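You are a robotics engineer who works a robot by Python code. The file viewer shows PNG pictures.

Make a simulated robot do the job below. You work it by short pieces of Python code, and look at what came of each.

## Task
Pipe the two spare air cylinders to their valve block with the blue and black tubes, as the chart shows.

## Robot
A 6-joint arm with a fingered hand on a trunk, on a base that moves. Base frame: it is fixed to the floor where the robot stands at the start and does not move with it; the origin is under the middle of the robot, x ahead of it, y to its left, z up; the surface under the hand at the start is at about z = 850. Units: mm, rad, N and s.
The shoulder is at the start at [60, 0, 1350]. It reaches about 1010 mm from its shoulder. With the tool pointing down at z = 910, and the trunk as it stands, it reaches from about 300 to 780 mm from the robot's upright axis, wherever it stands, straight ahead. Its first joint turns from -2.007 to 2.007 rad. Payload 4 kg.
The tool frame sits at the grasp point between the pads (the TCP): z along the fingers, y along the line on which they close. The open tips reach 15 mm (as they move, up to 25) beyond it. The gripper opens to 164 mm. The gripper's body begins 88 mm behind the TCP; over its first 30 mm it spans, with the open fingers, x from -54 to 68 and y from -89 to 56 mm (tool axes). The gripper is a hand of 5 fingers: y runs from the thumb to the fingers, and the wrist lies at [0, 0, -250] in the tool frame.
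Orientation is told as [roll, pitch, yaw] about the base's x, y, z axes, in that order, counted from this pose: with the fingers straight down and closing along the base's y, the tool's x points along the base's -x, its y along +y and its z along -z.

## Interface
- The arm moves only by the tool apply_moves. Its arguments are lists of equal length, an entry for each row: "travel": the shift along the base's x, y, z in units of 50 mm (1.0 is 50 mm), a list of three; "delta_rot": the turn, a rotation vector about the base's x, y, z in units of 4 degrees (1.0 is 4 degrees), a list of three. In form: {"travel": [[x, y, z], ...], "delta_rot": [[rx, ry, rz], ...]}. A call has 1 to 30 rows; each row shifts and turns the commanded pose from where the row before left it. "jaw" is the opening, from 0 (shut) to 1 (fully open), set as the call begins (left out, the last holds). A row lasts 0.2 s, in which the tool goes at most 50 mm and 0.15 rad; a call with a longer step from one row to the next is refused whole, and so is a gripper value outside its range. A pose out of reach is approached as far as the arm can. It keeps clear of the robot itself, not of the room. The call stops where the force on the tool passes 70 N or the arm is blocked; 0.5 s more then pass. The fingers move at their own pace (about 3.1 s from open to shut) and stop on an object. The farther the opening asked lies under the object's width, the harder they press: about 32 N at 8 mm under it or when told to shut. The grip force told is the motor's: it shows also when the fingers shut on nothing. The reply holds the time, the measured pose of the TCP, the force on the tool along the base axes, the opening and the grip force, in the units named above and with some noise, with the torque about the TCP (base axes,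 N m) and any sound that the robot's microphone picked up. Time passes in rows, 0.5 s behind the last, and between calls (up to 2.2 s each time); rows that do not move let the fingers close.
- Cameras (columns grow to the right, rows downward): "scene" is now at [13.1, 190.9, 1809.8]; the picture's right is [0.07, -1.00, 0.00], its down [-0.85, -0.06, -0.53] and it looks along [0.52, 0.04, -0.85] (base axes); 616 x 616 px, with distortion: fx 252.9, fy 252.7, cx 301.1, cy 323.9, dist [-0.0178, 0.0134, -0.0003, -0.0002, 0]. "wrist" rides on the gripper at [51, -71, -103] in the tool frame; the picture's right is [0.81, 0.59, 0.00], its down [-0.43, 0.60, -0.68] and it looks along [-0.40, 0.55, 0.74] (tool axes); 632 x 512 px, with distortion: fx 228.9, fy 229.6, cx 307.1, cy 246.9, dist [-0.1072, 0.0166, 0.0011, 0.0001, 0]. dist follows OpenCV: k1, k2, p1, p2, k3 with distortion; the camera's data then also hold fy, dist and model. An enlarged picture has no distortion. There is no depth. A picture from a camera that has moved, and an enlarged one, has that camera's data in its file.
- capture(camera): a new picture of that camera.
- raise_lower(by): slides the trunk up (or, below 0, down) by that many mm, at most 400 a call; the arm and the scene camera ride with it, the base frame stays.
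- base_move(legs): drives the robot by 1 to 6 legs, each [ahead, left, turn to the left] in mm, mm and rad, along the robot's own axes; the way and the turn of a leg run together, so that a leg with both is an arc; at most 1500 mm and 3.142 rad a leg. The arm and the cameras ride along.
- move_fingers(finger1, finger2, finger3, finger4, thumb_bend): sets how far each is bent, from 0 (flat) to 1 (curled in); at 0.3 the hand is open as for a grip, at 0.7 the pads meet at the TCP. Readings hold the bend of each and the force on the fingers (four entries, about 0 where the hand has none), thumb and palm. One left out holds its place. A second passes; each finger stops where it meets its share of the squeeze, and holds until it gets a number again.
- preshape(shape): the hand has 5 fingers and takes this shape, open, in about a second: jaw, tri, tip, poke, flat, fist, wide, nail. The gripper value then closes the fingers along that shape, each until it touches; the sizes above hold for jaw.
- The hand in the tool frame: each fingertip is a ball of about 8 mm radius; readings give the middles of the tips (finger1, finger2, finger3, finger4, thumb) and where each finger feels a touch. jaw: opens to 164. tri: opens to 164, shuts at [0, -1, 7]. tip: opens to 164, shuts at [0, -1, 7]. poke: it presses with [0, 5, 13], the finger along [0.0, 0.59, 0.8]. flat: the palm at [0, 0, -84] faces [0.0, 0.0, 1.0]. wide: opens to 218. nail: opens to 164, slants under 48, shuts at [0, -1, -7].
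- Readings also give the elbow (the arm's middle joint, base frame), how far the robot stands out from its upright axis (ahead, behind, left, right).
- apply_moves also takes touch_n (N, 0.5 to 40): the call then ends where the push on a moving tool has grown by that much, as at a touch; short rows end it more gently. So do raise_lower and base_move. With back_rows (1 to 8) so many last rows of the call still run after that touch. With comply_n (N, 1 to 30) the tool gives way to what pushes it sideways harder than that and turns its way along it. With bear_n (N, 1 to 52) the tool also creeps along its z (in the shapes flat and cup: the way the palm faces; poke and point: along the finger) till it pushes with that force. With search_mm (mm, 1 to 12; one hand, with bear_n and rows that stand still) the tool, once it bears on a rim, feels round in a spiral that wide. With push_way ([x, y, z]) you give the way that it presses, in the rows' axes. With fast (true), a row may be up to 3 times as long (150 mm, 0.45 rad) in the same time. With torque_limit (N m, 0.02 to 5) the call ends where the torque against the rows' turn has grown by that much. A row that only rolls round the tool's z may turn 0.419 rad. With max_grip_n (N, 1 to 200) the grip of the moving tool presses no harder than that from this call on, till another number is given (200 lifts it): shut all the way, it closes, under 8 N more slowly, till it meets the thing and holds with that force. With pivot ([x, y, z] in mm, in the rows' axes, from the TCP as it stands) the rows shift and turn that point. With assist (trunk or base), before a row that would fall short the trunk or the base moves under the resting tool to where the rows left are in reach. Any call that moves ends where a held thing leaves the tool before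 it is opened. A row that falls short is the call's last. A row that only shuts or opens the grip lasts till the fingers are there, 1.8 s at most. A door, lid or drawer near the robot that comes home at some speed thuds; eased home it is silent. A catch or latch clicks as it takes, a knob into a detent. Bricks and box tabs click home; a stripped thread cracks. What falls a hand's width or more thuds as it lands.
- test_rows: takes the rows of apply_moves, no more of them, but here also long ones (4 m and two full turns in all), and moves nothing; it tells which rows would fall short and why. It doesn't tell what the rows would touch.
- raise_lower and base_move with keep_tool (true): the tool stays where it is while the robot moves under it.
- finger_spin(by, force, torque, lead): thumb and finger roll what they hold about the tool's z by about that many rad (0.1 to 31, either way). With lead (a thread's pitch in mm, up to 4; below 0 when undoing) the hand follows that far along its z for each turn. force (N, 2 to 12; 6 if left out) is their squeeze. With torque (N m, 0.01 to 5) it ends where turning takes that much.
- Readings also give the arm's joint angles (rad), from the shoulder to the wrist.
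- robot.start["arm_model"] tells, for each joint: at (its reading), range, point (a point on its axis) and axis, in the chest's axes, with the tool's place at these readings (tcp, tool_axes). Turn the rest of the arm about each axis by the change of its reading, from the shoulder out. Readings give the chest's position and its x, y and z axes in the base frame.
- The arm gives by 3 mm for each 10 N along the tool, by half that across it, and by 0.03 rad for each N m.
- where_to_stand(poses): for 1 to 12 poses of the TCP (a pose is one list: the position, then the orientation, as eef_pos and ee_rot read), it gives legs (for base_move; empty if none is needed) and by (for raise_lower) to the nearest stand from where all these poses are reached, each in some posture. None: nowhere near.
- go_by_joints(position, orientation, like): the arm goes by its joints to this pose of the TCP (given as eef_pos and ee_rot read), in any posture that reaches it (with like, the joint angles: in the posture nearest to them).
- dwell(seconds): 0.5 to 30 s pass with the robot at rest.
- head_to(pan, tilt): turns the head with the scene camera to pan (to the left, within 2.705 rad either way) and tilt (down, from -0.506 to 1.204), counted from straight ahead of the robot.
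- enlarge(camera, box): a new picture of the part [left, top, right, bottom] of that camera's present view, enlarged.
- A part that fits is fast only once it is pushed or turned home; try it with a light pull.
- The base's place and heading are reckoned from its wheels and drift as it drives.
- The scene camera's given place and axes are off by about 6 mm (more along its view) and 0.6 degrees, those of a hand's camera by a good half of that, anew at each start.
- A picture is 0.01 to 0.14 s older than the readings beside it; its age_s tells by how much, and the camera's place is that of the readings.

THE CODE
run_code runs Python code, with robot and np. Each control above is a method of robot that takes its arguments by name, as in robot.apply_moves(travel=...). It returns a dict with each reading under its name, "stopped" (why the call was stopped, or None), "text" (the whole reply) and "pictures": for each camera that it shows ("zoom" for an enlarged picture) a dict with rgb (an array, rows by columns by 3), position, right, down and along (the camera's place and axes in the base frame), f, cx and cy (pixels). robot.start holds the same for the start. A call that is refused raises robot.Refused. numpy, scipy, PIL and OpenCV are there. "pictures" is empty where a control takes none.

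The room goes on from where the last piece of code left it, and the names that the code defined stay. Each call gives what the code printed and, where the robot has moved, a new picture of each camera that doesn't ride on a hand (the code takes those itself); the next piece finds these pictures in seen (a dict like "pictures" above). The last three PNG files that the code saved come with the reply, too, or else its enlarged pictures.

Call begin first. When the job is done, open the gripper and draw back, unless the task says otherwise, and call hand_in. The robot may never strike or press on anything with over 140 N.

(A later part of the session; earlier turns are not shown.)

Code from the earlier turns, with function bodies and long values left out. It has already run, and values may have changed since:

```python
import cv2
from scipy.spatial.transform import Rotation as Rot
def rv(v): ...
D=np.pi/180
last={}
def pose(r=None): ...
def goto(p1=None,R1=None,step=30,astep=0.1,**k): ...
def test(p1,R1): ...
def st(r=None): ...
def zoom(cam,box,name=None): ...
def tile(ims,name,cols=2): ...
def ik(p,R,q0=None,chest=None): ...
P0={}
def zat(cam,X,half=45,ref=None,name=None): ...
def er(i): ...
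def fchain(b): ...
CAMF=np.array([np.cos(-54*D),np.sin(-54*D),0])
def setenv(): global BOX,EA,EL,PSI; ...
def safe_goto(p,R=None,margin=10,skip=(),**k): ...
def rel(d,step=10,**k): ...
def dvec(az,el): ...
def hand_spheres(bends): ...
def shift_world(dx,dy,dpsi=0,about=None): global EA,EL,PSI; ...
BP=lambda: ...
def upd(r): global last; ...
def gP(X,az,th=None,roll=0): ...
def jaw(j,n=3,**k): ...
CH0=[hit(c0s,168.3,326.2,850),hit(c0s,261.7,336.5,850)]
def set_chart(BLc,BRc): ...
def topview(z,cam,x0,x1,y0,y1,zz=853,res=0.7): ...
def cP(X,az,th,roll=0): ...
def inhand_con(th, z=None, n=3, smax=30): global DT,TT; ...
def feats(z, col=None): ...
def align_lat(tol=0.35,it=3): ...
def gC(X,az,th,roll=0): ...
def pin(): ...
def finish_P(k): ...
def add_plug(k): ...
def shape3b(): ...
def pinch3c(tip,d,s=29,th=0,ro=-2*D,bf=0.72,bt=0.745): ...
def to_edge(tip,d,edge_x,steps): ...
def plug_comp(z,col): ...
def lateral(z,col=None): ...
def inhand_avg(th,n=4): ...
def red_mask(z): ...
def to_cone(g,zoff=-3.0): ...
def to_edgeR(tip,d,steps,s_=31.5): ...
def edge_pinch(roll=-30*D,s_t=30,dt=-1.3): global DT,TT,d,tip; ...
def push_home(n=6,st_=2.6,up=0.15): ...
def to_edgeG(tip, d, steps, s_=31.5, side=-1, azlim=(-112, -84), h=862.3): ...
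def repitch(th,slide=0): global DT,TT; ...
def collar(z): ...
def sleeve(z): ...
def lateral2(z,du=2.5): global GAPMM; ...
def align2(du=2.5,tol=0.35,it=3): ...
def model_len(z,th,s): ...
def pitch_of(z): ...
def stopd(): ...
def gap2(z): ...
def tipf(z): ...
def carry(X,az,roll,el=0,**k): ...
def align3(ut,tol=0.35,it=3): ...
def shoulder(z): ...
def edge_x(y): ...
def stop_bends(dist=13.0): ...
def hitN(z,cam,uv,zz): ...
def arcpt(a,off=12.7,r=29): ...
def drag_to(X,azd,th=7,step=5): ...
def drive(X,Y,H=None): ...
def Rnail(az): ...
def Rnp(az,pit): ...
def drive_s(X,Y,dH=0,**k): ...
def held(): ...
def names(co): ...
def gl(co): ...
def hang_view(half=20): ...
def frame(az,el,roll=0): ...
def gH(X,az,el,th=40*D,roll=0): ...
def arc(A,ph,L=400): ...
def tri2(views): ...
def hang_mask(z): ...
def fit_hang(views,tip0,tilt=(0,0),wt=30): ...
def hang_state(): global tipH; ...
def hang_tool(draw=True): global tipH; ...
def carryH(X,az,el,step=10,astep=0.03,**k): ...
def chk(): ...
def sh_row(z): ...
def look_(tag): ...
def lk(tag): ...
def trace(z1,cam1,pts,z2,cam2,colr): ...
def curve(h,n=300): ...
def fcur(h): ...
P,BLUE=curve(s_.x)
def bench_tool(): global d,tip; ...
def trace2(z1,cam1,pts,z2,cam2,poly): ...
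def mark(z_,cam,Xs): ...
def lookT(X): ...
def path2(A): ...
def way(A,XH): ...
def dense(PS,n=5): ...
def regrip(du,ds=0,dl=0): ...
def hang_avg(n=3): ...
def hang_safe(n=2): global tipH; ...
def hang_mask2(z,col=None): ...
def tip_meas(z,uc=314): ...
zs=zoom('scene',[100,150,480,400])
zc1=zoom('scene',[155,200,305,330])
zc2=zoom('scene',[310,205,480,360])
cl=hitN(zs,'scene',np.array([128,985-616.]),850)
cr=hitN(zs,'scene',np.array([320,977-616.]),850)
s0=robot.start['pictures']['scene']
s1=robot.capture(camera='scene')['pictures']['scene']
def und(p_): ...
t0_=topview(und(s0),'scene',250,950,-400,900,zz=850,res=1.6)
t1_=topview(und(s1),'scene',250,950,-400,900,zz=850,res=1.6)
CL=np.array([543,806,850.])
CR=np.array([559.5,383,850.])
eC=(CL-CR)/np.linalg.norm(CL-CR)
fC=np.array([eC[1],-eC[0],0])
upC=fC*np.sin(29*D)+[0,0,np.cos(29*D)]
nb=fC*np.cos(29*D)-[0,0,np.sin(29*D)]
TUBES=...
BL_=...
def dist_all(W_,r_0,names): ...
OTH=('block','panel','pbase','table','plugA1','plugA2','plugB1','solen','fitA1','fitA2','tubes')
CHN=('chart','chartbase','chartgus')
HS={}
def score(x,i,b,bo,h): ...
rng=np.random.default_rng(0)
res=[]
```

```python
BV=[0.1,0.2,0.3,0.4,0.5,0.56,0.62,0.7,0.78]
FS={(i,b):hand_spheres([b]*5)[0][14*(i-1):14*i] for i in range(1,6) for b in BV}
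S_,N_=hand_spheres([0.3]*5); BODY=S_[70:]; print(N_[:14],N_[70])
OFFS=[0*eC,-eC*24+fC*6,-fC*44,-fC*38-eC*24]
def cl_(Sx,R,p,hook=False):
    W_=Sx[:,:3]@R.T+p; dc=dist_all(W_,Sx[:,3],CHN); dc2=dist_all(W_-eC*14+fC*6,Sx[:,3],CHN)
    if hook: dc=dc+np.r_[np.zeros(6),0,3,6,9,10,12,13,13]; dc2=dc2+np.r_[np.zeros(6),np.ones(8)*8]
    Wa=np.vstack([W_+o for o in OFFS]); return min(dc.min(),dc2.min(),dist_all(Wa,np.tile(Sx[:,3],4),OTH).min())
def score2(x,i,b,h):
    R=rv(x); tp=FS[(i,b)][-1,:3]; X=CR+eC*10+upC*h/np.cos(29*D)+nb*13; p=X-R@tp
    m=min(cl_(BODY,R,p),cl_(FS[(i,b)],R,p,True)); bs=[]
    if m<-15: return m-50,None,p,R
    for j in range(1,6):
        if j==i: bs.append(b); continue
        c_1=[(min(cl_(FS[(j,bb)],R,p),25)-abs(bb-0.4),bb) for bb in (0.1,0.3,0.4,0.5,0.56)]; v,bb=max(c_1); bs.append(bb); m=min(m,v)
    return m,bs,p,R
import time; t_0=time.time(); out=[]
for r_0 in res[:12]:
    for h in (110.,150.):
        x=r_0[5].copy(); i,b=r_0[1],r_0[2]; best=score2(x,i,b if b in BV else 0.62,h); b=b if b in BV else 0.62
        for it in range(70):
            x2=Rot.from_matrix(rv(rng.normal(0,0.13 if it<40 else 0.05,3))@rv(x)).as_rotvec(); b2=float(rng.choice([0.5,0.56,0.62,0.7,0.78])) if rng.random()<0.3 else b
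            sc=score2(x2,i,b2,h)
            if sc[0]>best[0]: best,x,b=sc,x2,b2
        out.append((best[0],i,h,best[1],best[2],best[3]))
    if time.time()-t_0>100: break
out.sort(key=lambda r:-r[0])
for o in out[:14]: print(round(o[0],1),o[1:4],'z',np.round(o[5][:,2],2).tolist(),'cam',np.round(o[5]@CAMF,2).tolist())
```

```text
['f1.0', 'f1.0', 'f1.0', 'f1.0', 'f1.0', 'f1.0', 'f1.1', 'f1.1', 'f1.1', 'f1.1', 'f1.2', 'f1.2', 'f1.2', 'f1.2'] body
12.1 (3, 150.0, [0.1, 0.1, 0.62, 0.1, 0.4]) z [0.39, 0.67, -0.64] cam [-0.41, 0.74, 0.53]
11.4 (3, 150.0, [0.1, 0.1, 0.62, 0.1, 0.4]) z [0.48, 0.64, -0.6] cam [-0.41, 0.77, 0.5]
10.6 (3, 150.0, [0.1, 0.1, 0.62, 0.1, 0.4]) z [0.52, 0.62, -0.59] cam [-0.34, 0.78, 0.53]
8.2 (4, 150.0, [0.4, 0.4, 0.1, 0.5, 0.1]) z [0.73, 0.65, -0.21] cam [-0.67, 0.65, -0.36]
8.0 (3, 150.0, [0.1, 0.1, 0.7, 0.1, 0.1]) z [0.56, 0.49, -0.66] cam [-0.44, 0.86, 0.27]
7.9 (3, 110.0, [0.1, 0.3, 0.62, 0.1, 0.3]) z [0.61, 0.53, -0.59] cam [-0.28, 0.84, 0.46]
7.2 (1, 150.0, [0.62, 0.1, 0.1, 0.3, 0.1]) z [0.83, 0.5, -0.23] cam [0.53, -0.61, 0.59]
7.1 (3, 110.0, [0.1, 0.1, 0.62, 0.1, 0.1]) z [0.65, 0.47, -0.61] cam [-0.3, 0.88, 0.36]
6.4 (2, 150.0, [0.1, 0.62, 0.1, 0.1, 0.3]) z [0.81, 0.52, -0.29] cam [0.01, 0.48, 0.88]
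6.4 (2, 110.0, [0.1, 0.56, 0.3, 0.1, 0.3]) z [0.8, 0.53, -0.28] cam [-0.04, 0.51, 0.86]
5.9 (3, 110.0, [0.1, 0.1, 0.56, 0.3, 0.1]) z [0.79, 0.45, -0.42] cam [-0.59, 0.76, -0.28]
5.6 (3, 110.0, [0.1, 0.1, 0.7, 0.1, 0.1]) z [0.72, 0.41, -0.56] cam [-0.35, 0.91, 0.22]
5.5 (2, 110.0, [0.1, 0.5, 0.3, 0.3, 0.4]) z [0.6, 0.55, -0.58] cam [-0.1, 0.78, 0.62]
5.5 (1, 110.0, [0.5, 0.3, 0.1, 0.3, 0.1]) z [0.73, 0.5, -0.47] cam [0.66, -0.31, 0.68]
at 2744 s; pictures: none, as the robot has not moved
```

```python
_,_,hh,BH,pH,RH=out[0]; SH=hand_spheres(BH)[0]; NH=hand_spheres(BH)[1]
def cl_all(p,R,names=OTH+CHN):
    dd=dist_all(SH[:,:3]@R.T+p,SH[:,3],names); return round(float(dd.min()),1),NH[dd.argmin()]
pA=pH-eC*26+fC*5
print('hook',cl_all(pH,RH),cl_all(pH,RH,OTH),'beside',cl_all(pA,RH))
for dv_ in ([-1,0,0],[-0.7,0,0.7],[0,0,1],[-0.5,-0.3,0.8],-RH[:,2]):
    dv_=np.array(dv_,float); print(dv_,[cl_all(pA+dv_*t_,RH)[0] for t_ in (10,20,30,45,60,80,120)])
pB=pA+np.array([-0.7,0,0.7])*120
print(test(pB,RH)[:200]); 
chs=(np.array(last['chest position']),np.array(last['chest axes']).T); q=np.array(last['joint angles'])
for p_,R_ in dense([pose(),(pB,RH),(pA,RH),(pH,RH),(pH-fC*45,RH)],4): q,e=ik(p_,R_,q); print(q.tolist(),e,cl_all(p_,R_))
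```

```text
hook (0.2, 'f3.2') (29.1, 'body') beside (11.4, 'f3.2')
[-1.  0.  0.] [6.4, 5.2, 5.7, 11.8, 13.3, 16.6, 36.0]
[-0.7  0.   0.7] [6.3, 5.5, 7.0, 16.9, 18.1, 18.9, 44.8]
[0. 0. 1.] [8.4, 6.5, 6.0, 6.0, 8.0, 14.3, 31.4]
[-0.5 -0.3  0.8] [9.5, 11.6, 14.7, 20.7, 25.6, 39.2, 59.3]
[-0.4 -0.7  0.6] [12.7, 12.1, 8.6, 3.2, 6.9, 10.3, 23.2]
every row is in reach
fingertips at the last pose, as now bent (base frame): [[572.0, 409.0, 1117.0], [591.0, 383.0, 1100.0], [537.0, 366.0, 1135.0], [549.0, 379.0, 1071.0], [539.0, 406.0, 1094.0]]
[0.77, 0.1, 0.0, 1.65, 0.42, 1.05, 1.59] 0.0 (206.6, 'f1.2')
[0.61, -0.04, 0.0, 1.89, 0.64, 0.94, 1.16] 0.0 (179.4, 'f5.2')
[0.4, -0.07, 0.0, 2.01, 0.83, 0.87, 0.75] 0.0 (128.7, 'f2.2')
[0.17, 0.01, 0.0, 2.0, 0.98, 0.84, 0.38] 0.0 (72.3, 'f3.2')
[-0.05, 0.19, 0.0, 1.85, 1.04, 0.86, 0.08] 0.0 (44.8, 'f2.2')
[-0.05, 0.27, 0.0, 1.8, 1.06, 0.85, 0.04] 0.0 (23.1, 'f2.2')
[-0.05, 0.34, 0.0, 1.75, 1.08, 0.84, 0.01] 0.0 (18.1, 'f2.2')
[-0.05, 0.42, 0.0, 1.69, 1.1, 0.83, -0.02] 0.0 (7.0, 'f3.2')
[-0.05, 0.5, 0.0, 1.63, 1.11, 0.82, -0.04] 0.0 (11.4, 'f3.2')
[-0.06, 0.5, 0.0, 1.63, 1.11, 0.81, -0.04] 0.0 (6.4, 'f3.2')
[-0.07, 0.5, 0.0, 1.64, 1.12, 0.8, -0.03] 0.0 (3.2, 'f3.2')
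[-0.08, 0.49, 0.0, 1.64, 1.12, 0.79, -0.03] 0.0 (1.6, 'f3.2')
[-0.09, 0.49, 0.0, 1.64, 1.12, 0.78, -0.02] 0.0 (0.2, 'f3.2')
[-0.09, 0.46, 0.0, 1.69, 1.14, 0.78, -0.04] 0.0 (-9.5, 'f3.2')
[-0.09, 0.43, 0.0, 1.73, 1.15, 0.77, -0.06] 0.0 (-5.3, 'f3.2')
[-0.09, 0.41, 0.0, 1.77, 1.17, 0.76, -0.08] 0.0 (3.6, 'f2.1')
[-0.09, 0.38, 0.0, 1.81, 1.18, 0.76, -0.1] 0.0 (-0.1, 'f2.2')
at 2744 s; pictures: scene
```

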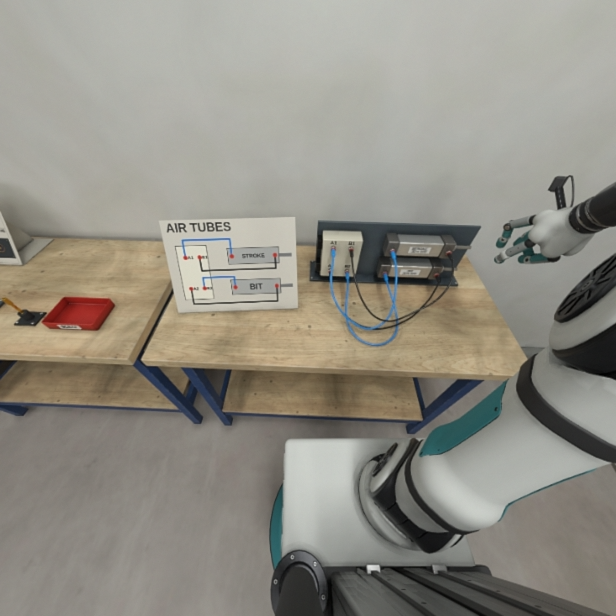

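```python
upd(robot.move_fingers(finger1=0.1,finger2=0.1,finger4=0.1,thumb_bend=0.4)); upd(robot.dwell(seconds=2.5)); upd(robot.move_fingers(finger3=0.62)); upd(robot.dwell(seconds=2.5)); print(last['bend'])
dA=np.array([-0.5,-0.3,0.8]); dA/=np.linalg.norm(dA)
r=safe_goto(pA+dA*130,RH,step=20,astep=0.07); r=safe_goto(pA+dA*70,RH,step=6,touch_n=2.5); st()
w=robot.capture(camera='wrist')['pictures']['wrist']
EDGE=[CR+upC*t_ for t_ in (0,100,172,250,304)]
zs=zat('scene',CR+upC*172,half=55); zw=zat('wrist',CR+upC*172,half=130,ref=w)
tile([mark(zs,'scene',EDGE),mark(zw,'wrist',EDGE)],'a.png')
```

```text
[0.11, 0.1, 0.62, 0.1, 0.4]
pos [610.3, 362.6, 1068.8] rot [-0.159, 0.873, -2.303] F [-0.5, -0.5, -0.4] op 99.3 g 0.1 ff [0.0, 0.1, 0.0, 0.0, 0.0, 0.1] q [-0.003, 0.326, 0.0, 1.726, 1.052, 0.887, 0.024]
at 2760 s; pictures: scene, a.png
```

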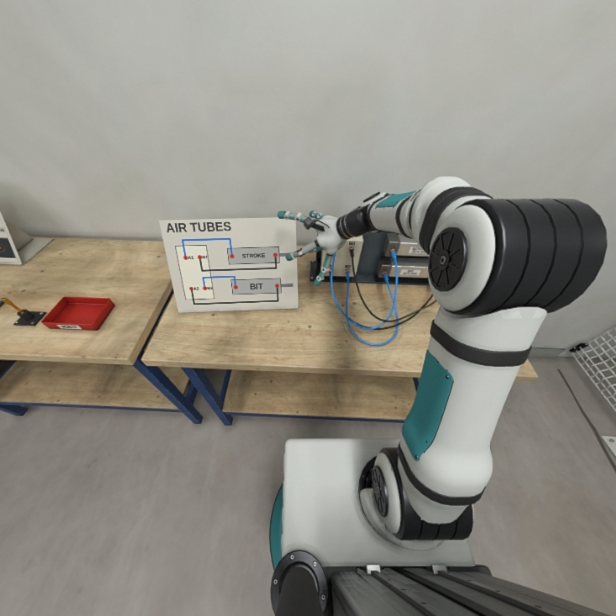

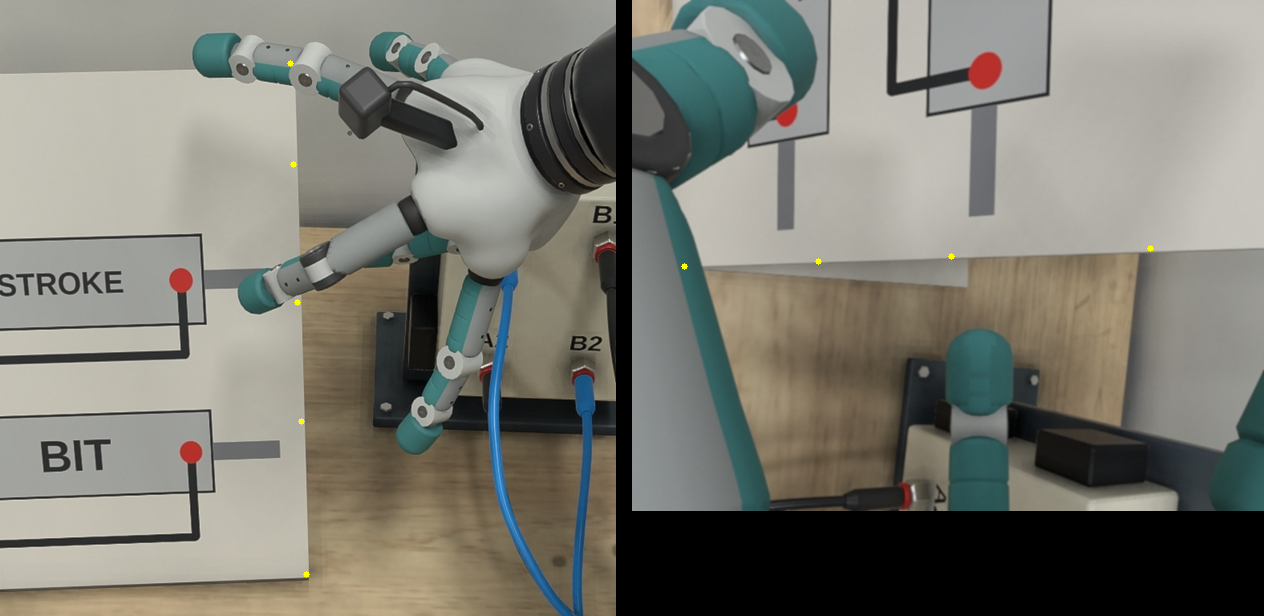

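```python
r=goto(pA+fC*1-eC*2,RH,step=4,touch_n=2.5); st()
w=robot.capture(camera='wrist')['pictures']['wrist']; zw=zat('wrist',CR+upC*172,half=90,ref=w); ims=[mark(zw,'wrist',EDGE)]
if not r['stopped']:
    r=goto(pH+fC*6+eC*1,RH,step=2.5,touch_n=2.5); st()
w=robot.capture(camera='wrist')['pictures']['wrist']; zw=zat('wrist',CR+upC*172,half=90,ref=w); zs=zat('scene',CR+upC*140,half=55)
tile(ims+[mark(zw,'wrist',EDGE),mark(zs,'scene',EDGE)],'a.png')
```

```text
pos [648.2, 383.1, 1013.0] rot [-0.16, 0.873, -2.303] F [-0.8, 0.4, -0.3] op 99.3 g 0.1 ff [0.0, 0.0, 0.0, 0.0, 0.0, 0.0] q [-0.04, 0.492, 0.0, 1.639, 1.115, 0.822, -0.044] 
pos [647.2, 412.1, 1009.7] rot [-0.16, 0.87, -2.294] F [0.0, 1.1, -0.7] op 99.3 g 0.0 ff [0.0, 0.0, 0.1, 0.0, 0.0, 0.0] q [-0.091, 0.499, 0.0, 1.634, 1.124, 0.787, -0.024]
at 2767 s; pictures: scene, a.png
```

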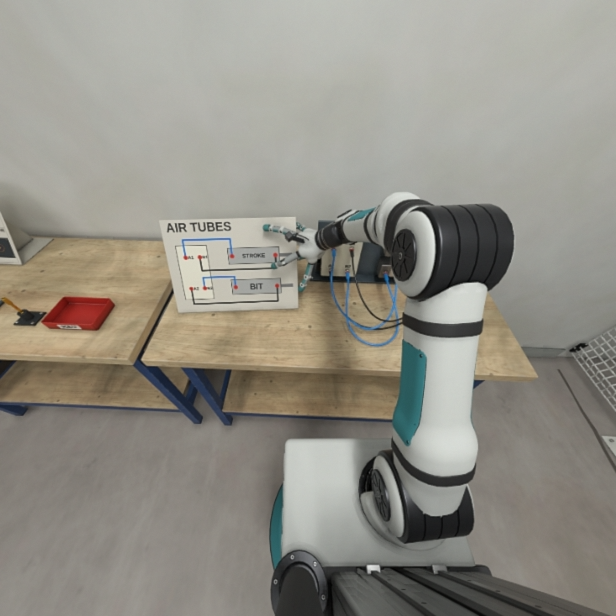

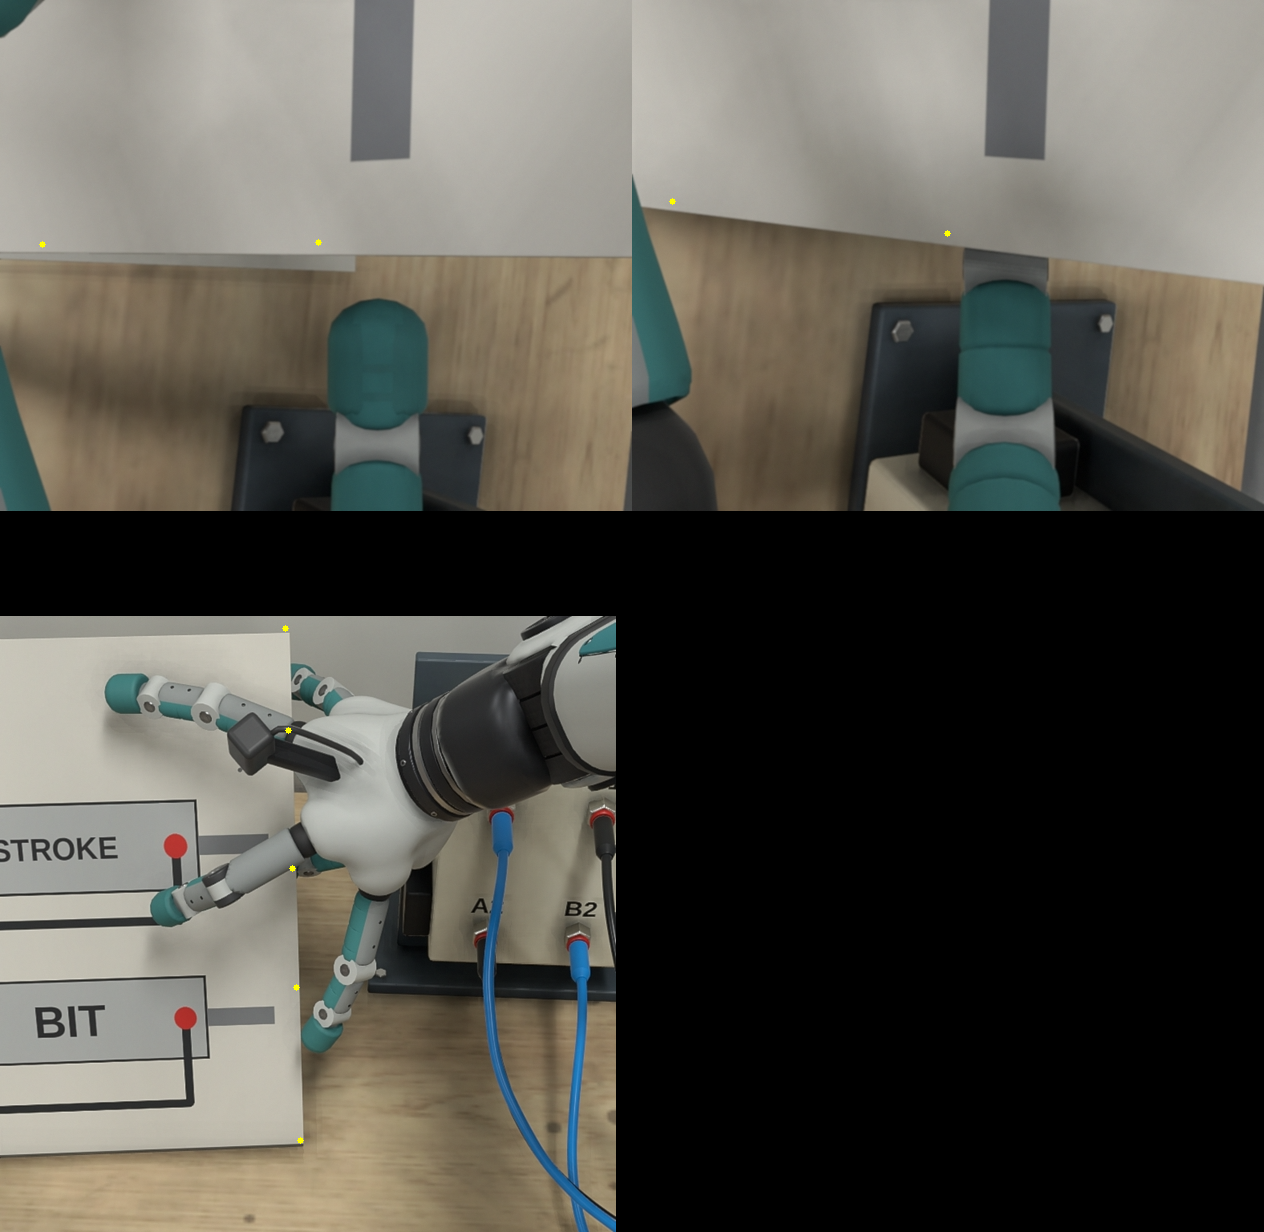

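```python
def chart_pts():
    s_=robot.capture(camera='scene')['pictures']['scene']; out=[]; ims_=[]
    for X,sg in ((CL,1),(CR,-1)):
        z_=zat('scene',X-[15,0,0],half=22,ref=s_); ims_.append(topview(z_,'scene',X[0]-70,X[0]+40,X[1]-60,X[1]+60,zz=851,res=0.3))
    return ims_
im0=chart_pts()
r=rel(-fC*20-eC*2,2,touch_n=6); st()
im1=chart_pts(); zs=zat('scene',CR+upC*140,half=55)
tile([np.vstack([np.hstack(im0),np.hstack(im1)]),zs],'a.png')
```

```text
pos [627.9, 408.1, 1010.2] rot [-0.16, 0.87, -2.294] F [0.4, 0.8, -0.8] op 99.3 g 0.2 ff [0.0, 0.1, 0.6, 0.0, 0.1, 0.0] q [-0.086, 0.449, 0.0, 1.71, 1.148, 0.78, -0.061]
at 2770 s; pictures: scene, a.png
```

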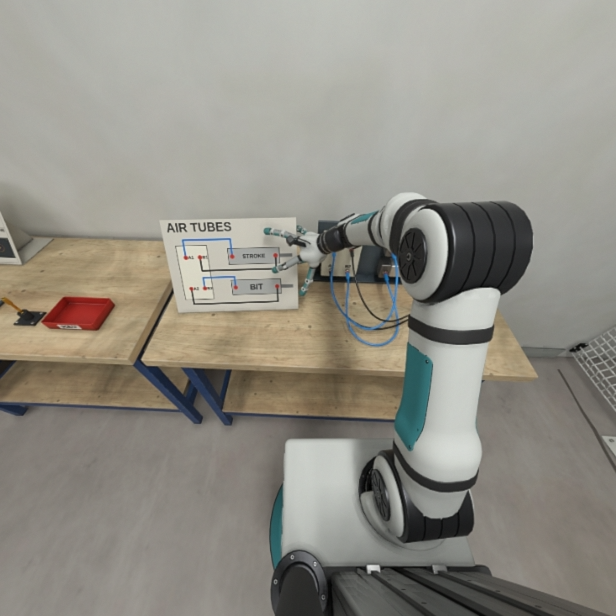

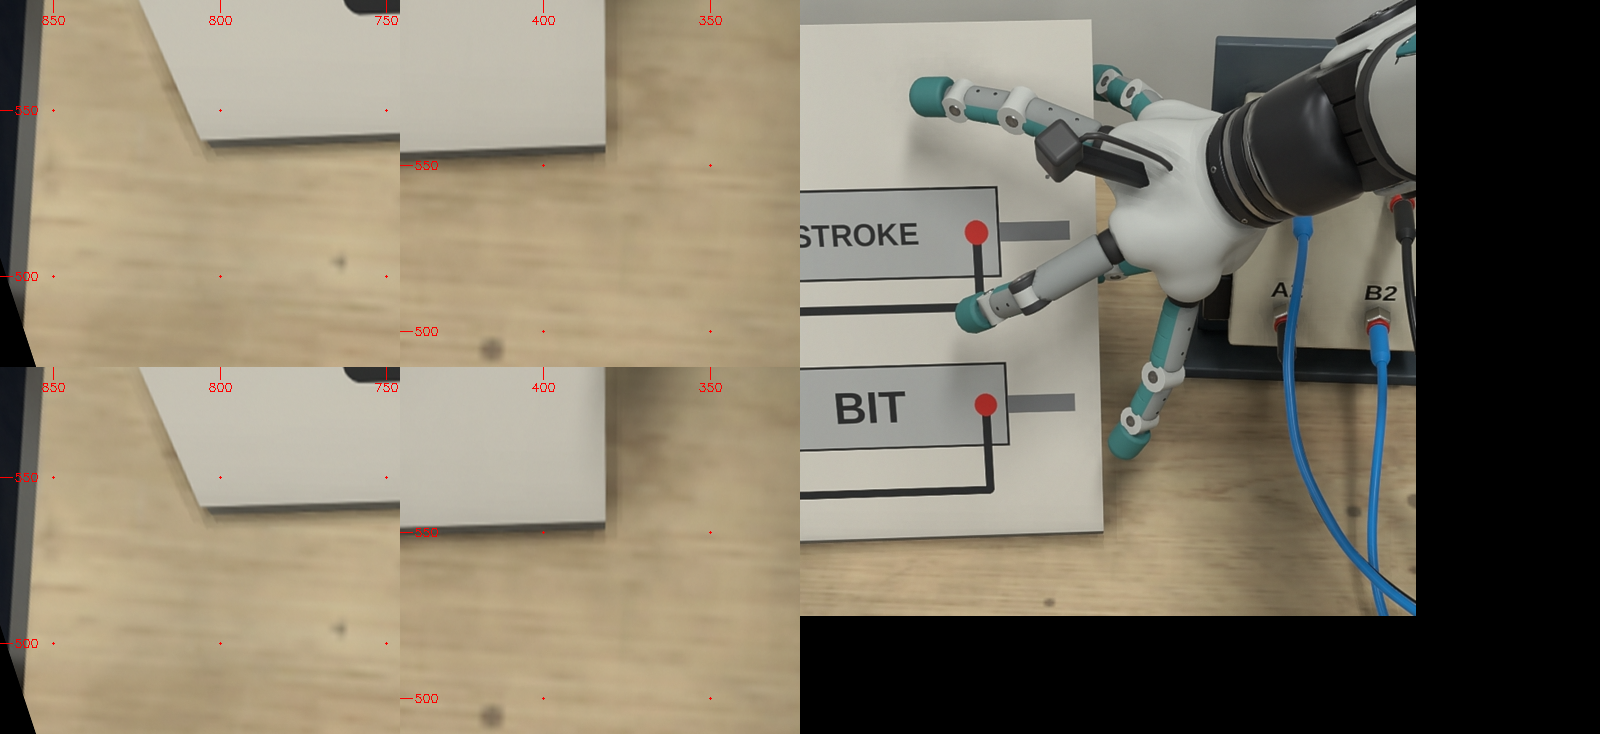

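```python
r=rel(-fC*17-eC*2.5,2,touch_n=6); st(); im0=chart_pts()
if last['finger forces'][2]<3 and not r['stopped']:
    r=rel(-fC*16-eC*2.5,2,touch_n=6); st()
im1=chart_pts(); zs=zat('scene',CR+upC*140,half=55)
tile([np.vstack([np.hstack(im0),np.hstack(im1)]),zs],'a.png')
```

```text
pos [609.3, 404.4, 1009.5] rot [-0.16, 0.87, -2.294] F [-0.2, 0.5, 0.0] op 99.3 g 0.5 ff [0.1, 0.0, 0.6, 0.1, 0.1, 0.0] q [-0.082, 0.407, 0.0, 1.777, 1.168, 0.775, -0.094] 
pos [592.8, 402.2, 1009.0] rot [-0.16, 0.87, -2.294] F [0.9, -0.1, 0.1] op 99.3 g 0.0 ff [0.1, 0.0, 0.6, 0.1, 0.1, 0.0] q [-0.079, 0.367, 0.0, 1.834, 1.185, 0.77, -0.12]
at 2775 s; pictures: scene, a.png
```

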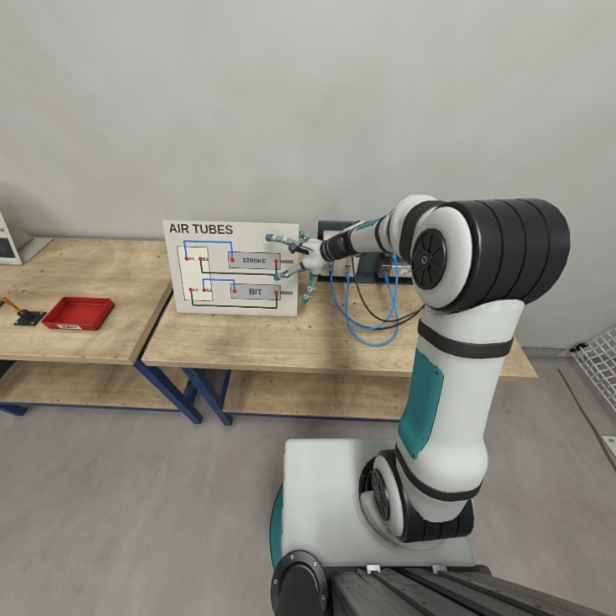

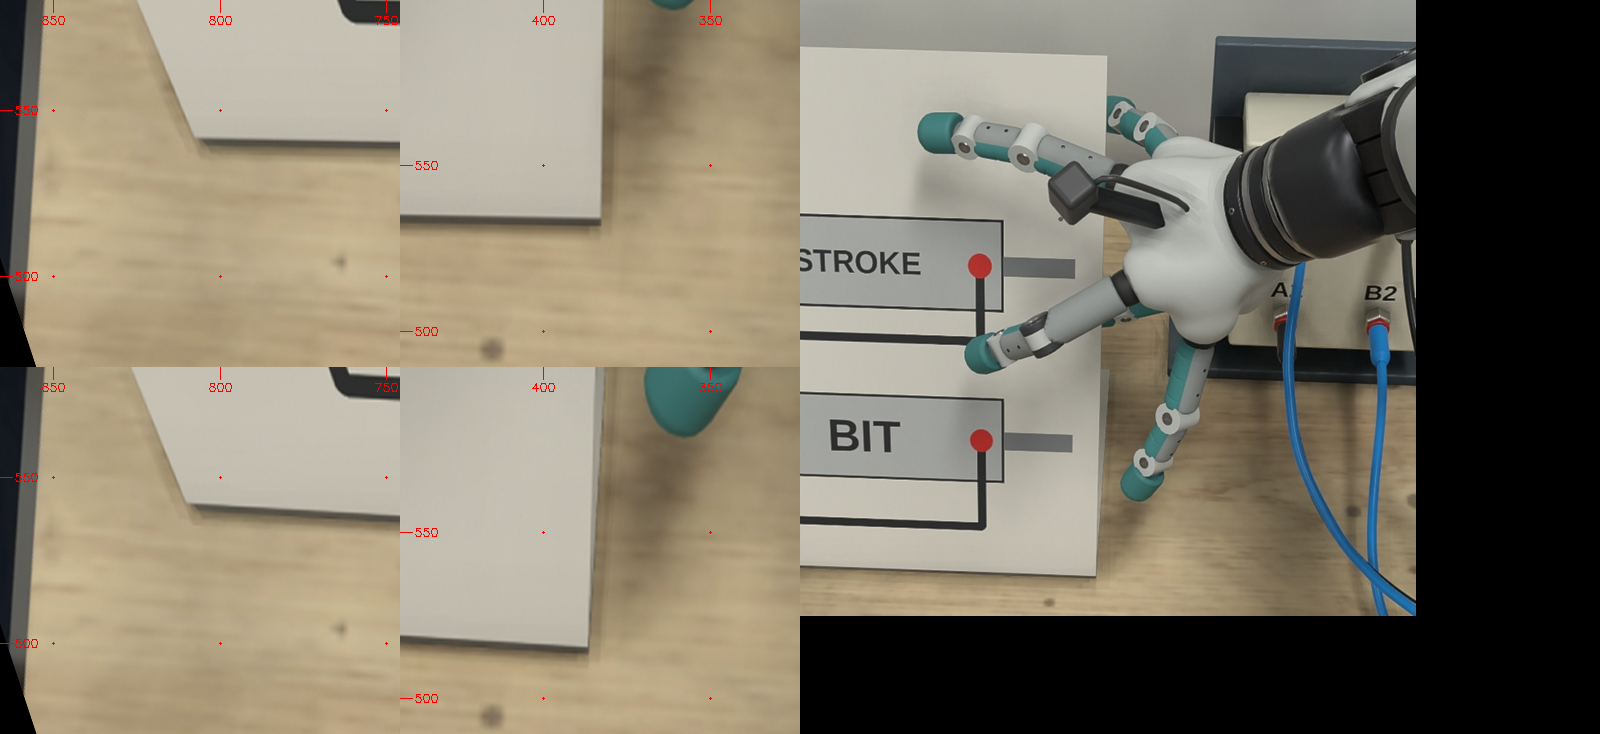

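```python
CL=np.array([542,810,850.]); CR=np.array([516.5,386,850.]); set_chart(CL,CR)
BL_=[(n,c_0,Rb,h_) for n,(c_0,Rb,h_) in BOX.items() if n in OTH+CHN]
e2=(CL-CR)/np.linalg.norm(CL-CR); f2_=np.array([e2[1],-e2[0],0])
p,R=pose(); W1=p+f2_*6; W2=W1-e2*30; W3=W2+dA*120
for p_,R_ in dense([(p,R),(W1,R),(W2,R),(W3,R)],3): print(cl_all(p_,R_),cl_all(p_,R_,OTH),end='; ')
for W_ in (W1,W2,W3):
    r=goto(W_,R,step=3 if W_ is not W3 else 6,touch_n=2.5)
    if r['stopped']: break
st(); im1=chart_pts()
tile([np.hstack(im1)],'a.png',1)
```

```text
(-3.0, 'f3.2') (25.1, 'f3.0'); (-1.2, 'f3.2') (24.8, 'f3.0'); (0.5, 'f3.2') (24.5, 'f3.0'); (2.3, 'f3.2') (24.4, 'f3.0'); (2.3, 'f3.2') (15.7, 'f3.0'); (6.2, 'f3.2') (8.4, 'f3.0'); (0.6, 'f3.0') (0.6, 'f3.0'); (12.4, 'f3.0') (12.4, 'f3.0'); (38.0, 'f3.1') (38.0, 'f3.1'); (66.1, 'f2.2') (68.6, 'f3.1'); pos [534.6, 336.5, 1107.3] rot [-0.16, 0.871, -2.298] F [0.2, -0.4, -0.4] op 99.3 g 0.0 ff [0.0, 0.1, 0.0, 0.0, 0.1, 0.1] q [0.059, 0.098, 0.0, 1.927, 1.023, 0.955, 0.019]
at 2783 s; pictures: scene, a.png
```

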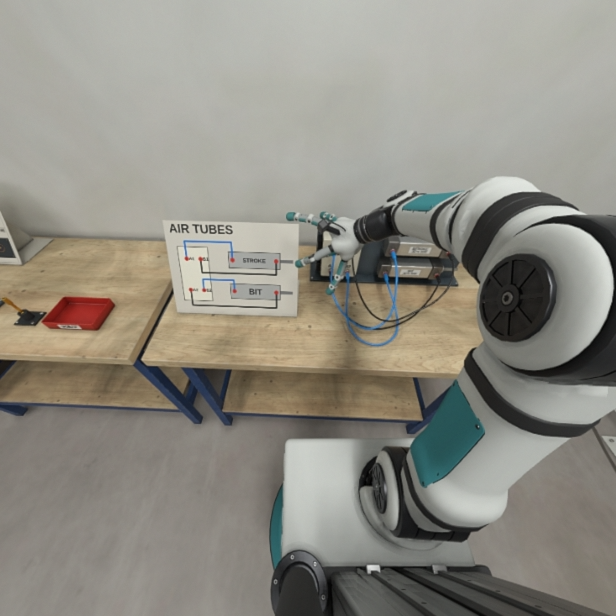

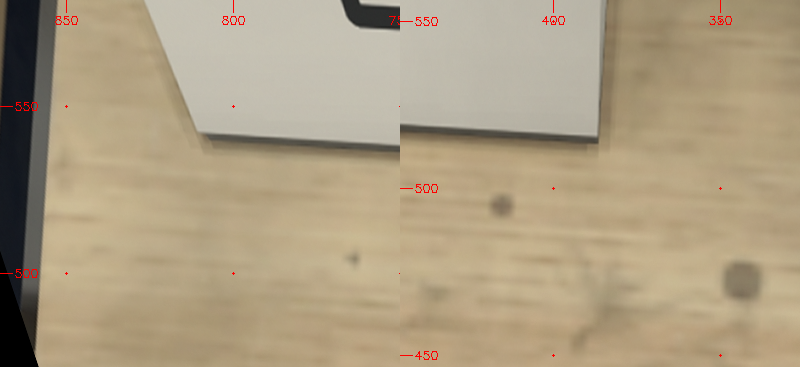

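```python
safe_goto(*gP([400,250,1230],30*D,30*D)); upd(robot.preshape(shape='jaw')); jaw(1.0,n=5)
ims=[]
for X,keys in (([540,225,1140],['A1','B1','A2','B2']),([535,60,1140],['SL','BL']),([520,-100,1140],['SR','BR'])):
    X=np.array(X,float)
    r=safe_goto(*gP(X+[0,0,10],PSI,35*D),margin=25); upd(robot.dwell(seconds=0.5)); w=robot.capture(camera='wrist')['pictures']['wrist']
    for k_ in keys:
        z_=zat('wrist',P0[k_]-EA*12,half=24 if P0[k_][2]>1000 else 20,ref=w); im=cv2.resize(np.asarray(z_['rgb']).astype(np.uint8),None,fx=0.55,fy=0.55); cv2.putText(im,k_,(8,26),0,0.9,(255,255,0),2); ims.append(im)
tile(ims,'a.png',4)
```

```text
NOT MOVED: would fall short: row 4, 5 (row 4: joint 2 at its end (1 is at the shoulder); short by 22.0 mm and 0.122 rad; the last pose is in reach with the trunk moved by 200.0 mm; with assist the robot looks for a place from which the rows are in reach)
fingertips at the last pose, as now bent (base frame): [[499.0, 230.0, 1290.0], [424.0, 138.0, 1227.0], [384.0, 240.0, 1220.0], [315.0, 326.0, 1227.0], [424.0, 311.0, 1260.0]]
jaw 1.0 163.9 [0.3, 0.3, 0.3, 0.3, 0.3] [[85.5, -28.5, 5.7], [53.4, 73.1, 7.5], [-51.9, 72.7, 7.2], [-85.7, -28.3, 6.4], [-0.4, -90.1, 7.0]] [0.0, 0.0, 0.0, 0.0, 0.0, 0.0] jaw
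at 2795 s; pictures: scene, a.png
```

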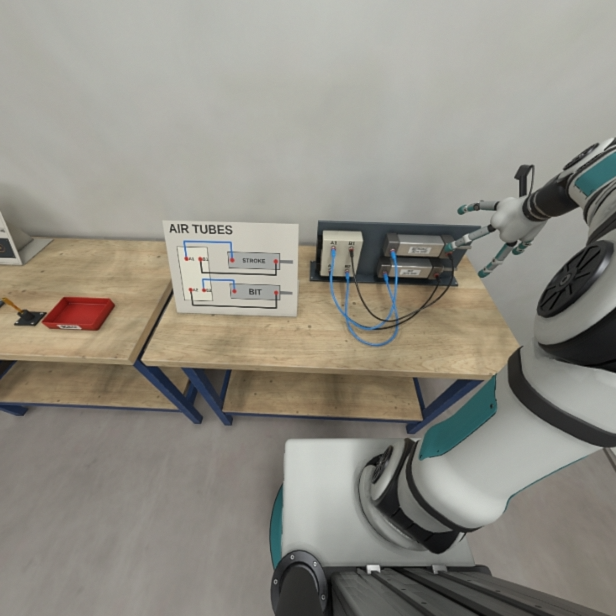

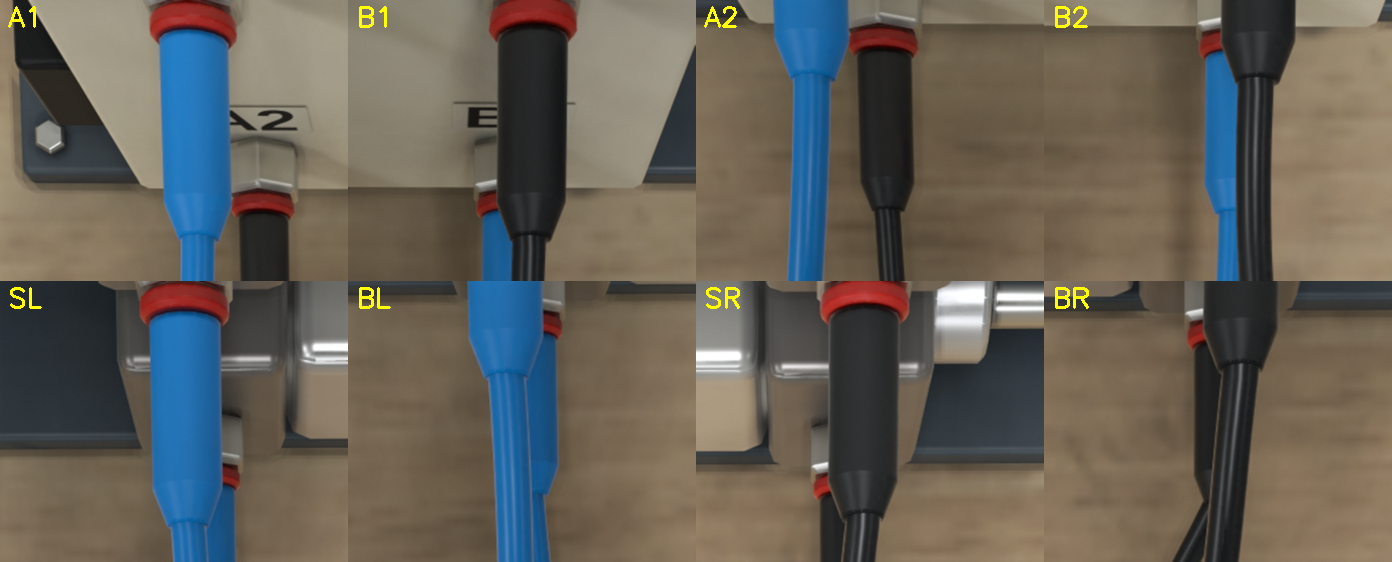

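```python
upd(robot.raise_lower(by=110))
r=safe_goto(*gP([330,-200,1240],-10*D,15*D),margin=30); upd(robot.dwell(seconds=3)); st()
im1=chart_pts()
zs=zoom('scene',[120,170,500,420]); zp=zat('scene',[560,70,930],half=80)
tile([zs,zp,np.hstack(im1)],'a.png')
```

```text
pos [330.7, -199.8, 1249.0] rot [-0.214, 0.156, 2.006] F [0.12, -0.01, 0.12] op 163.9 g 0.0 ff [0.1, 0.1, 0.1, 0.0, 0.1, 0.0] q [0.932, 0.099, 0.0, 1.634, 0.192, 1.222, 1.696]
at 2802 s; pictures: scene, a.png
```

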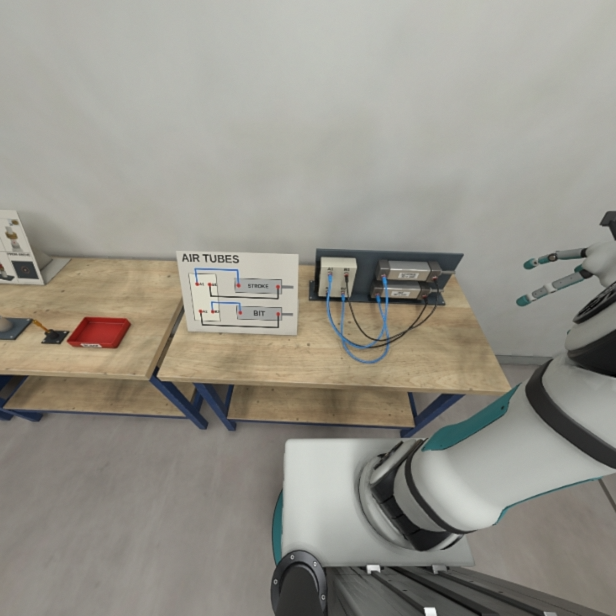

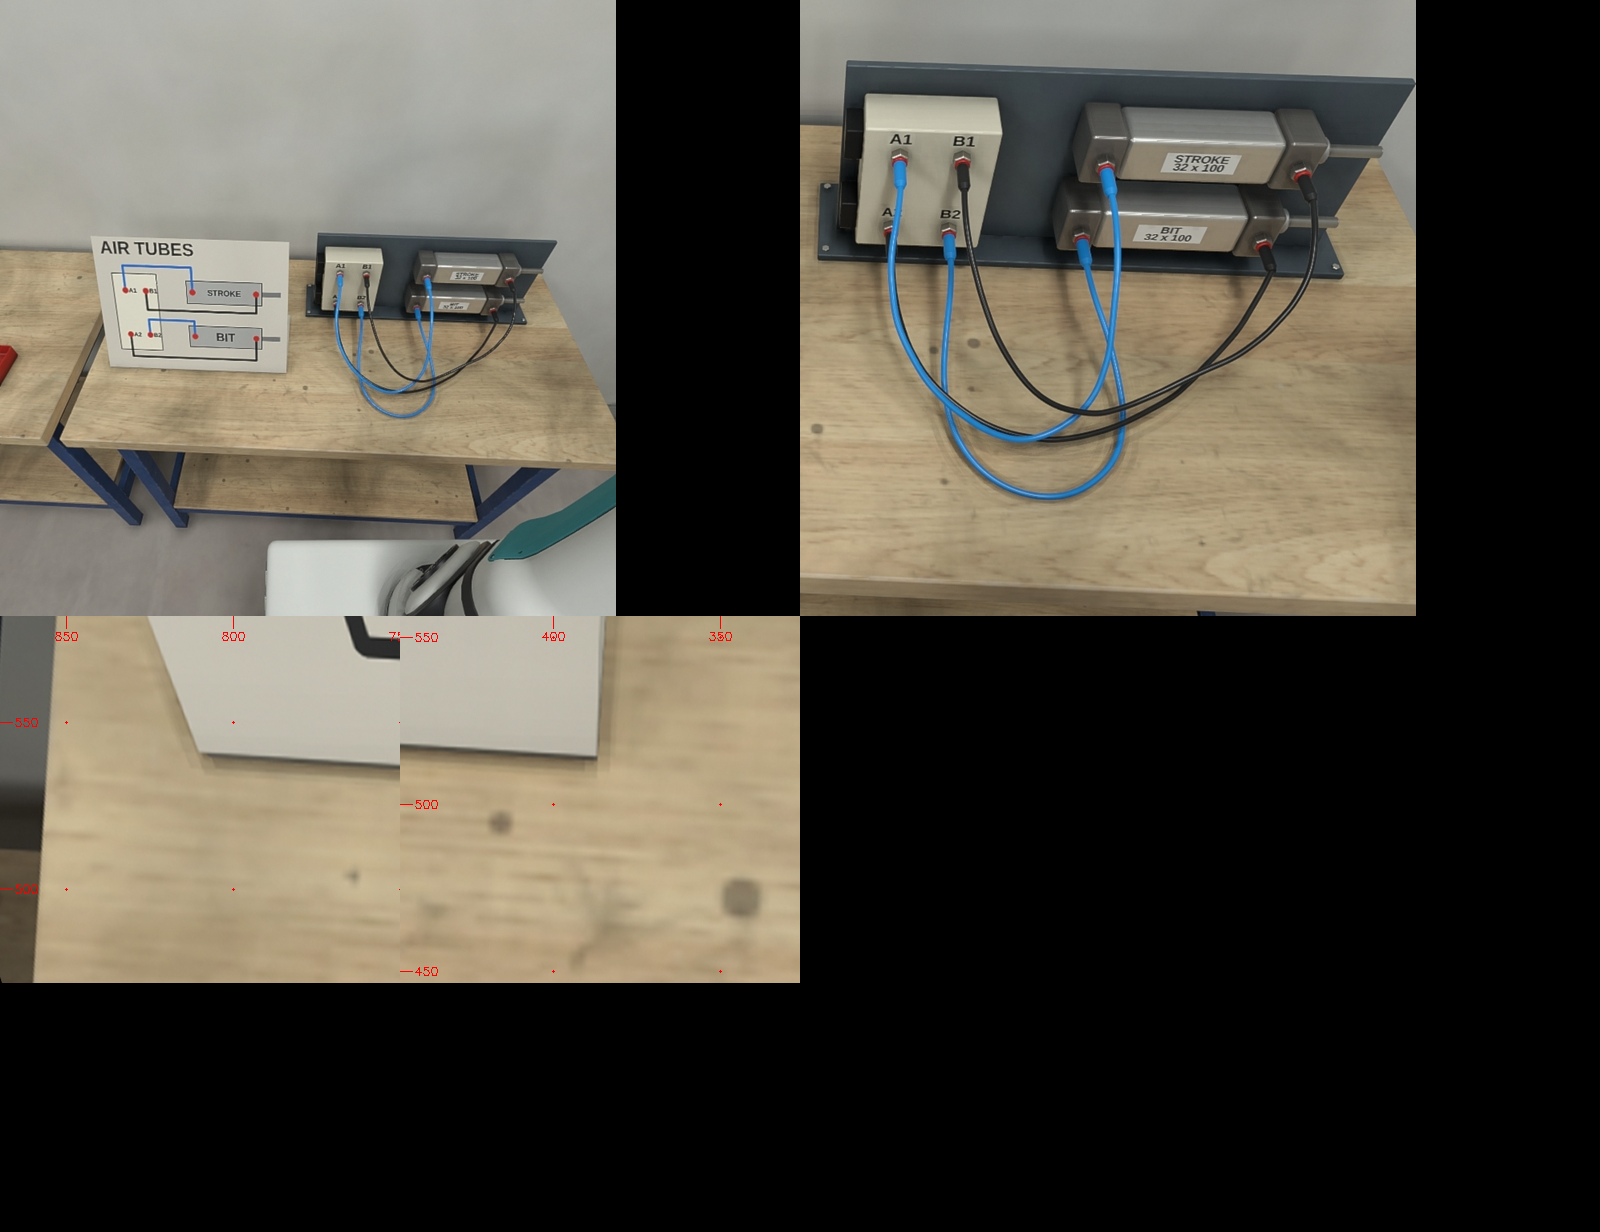

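Request:
hand_in()

```text
Handed in.
```

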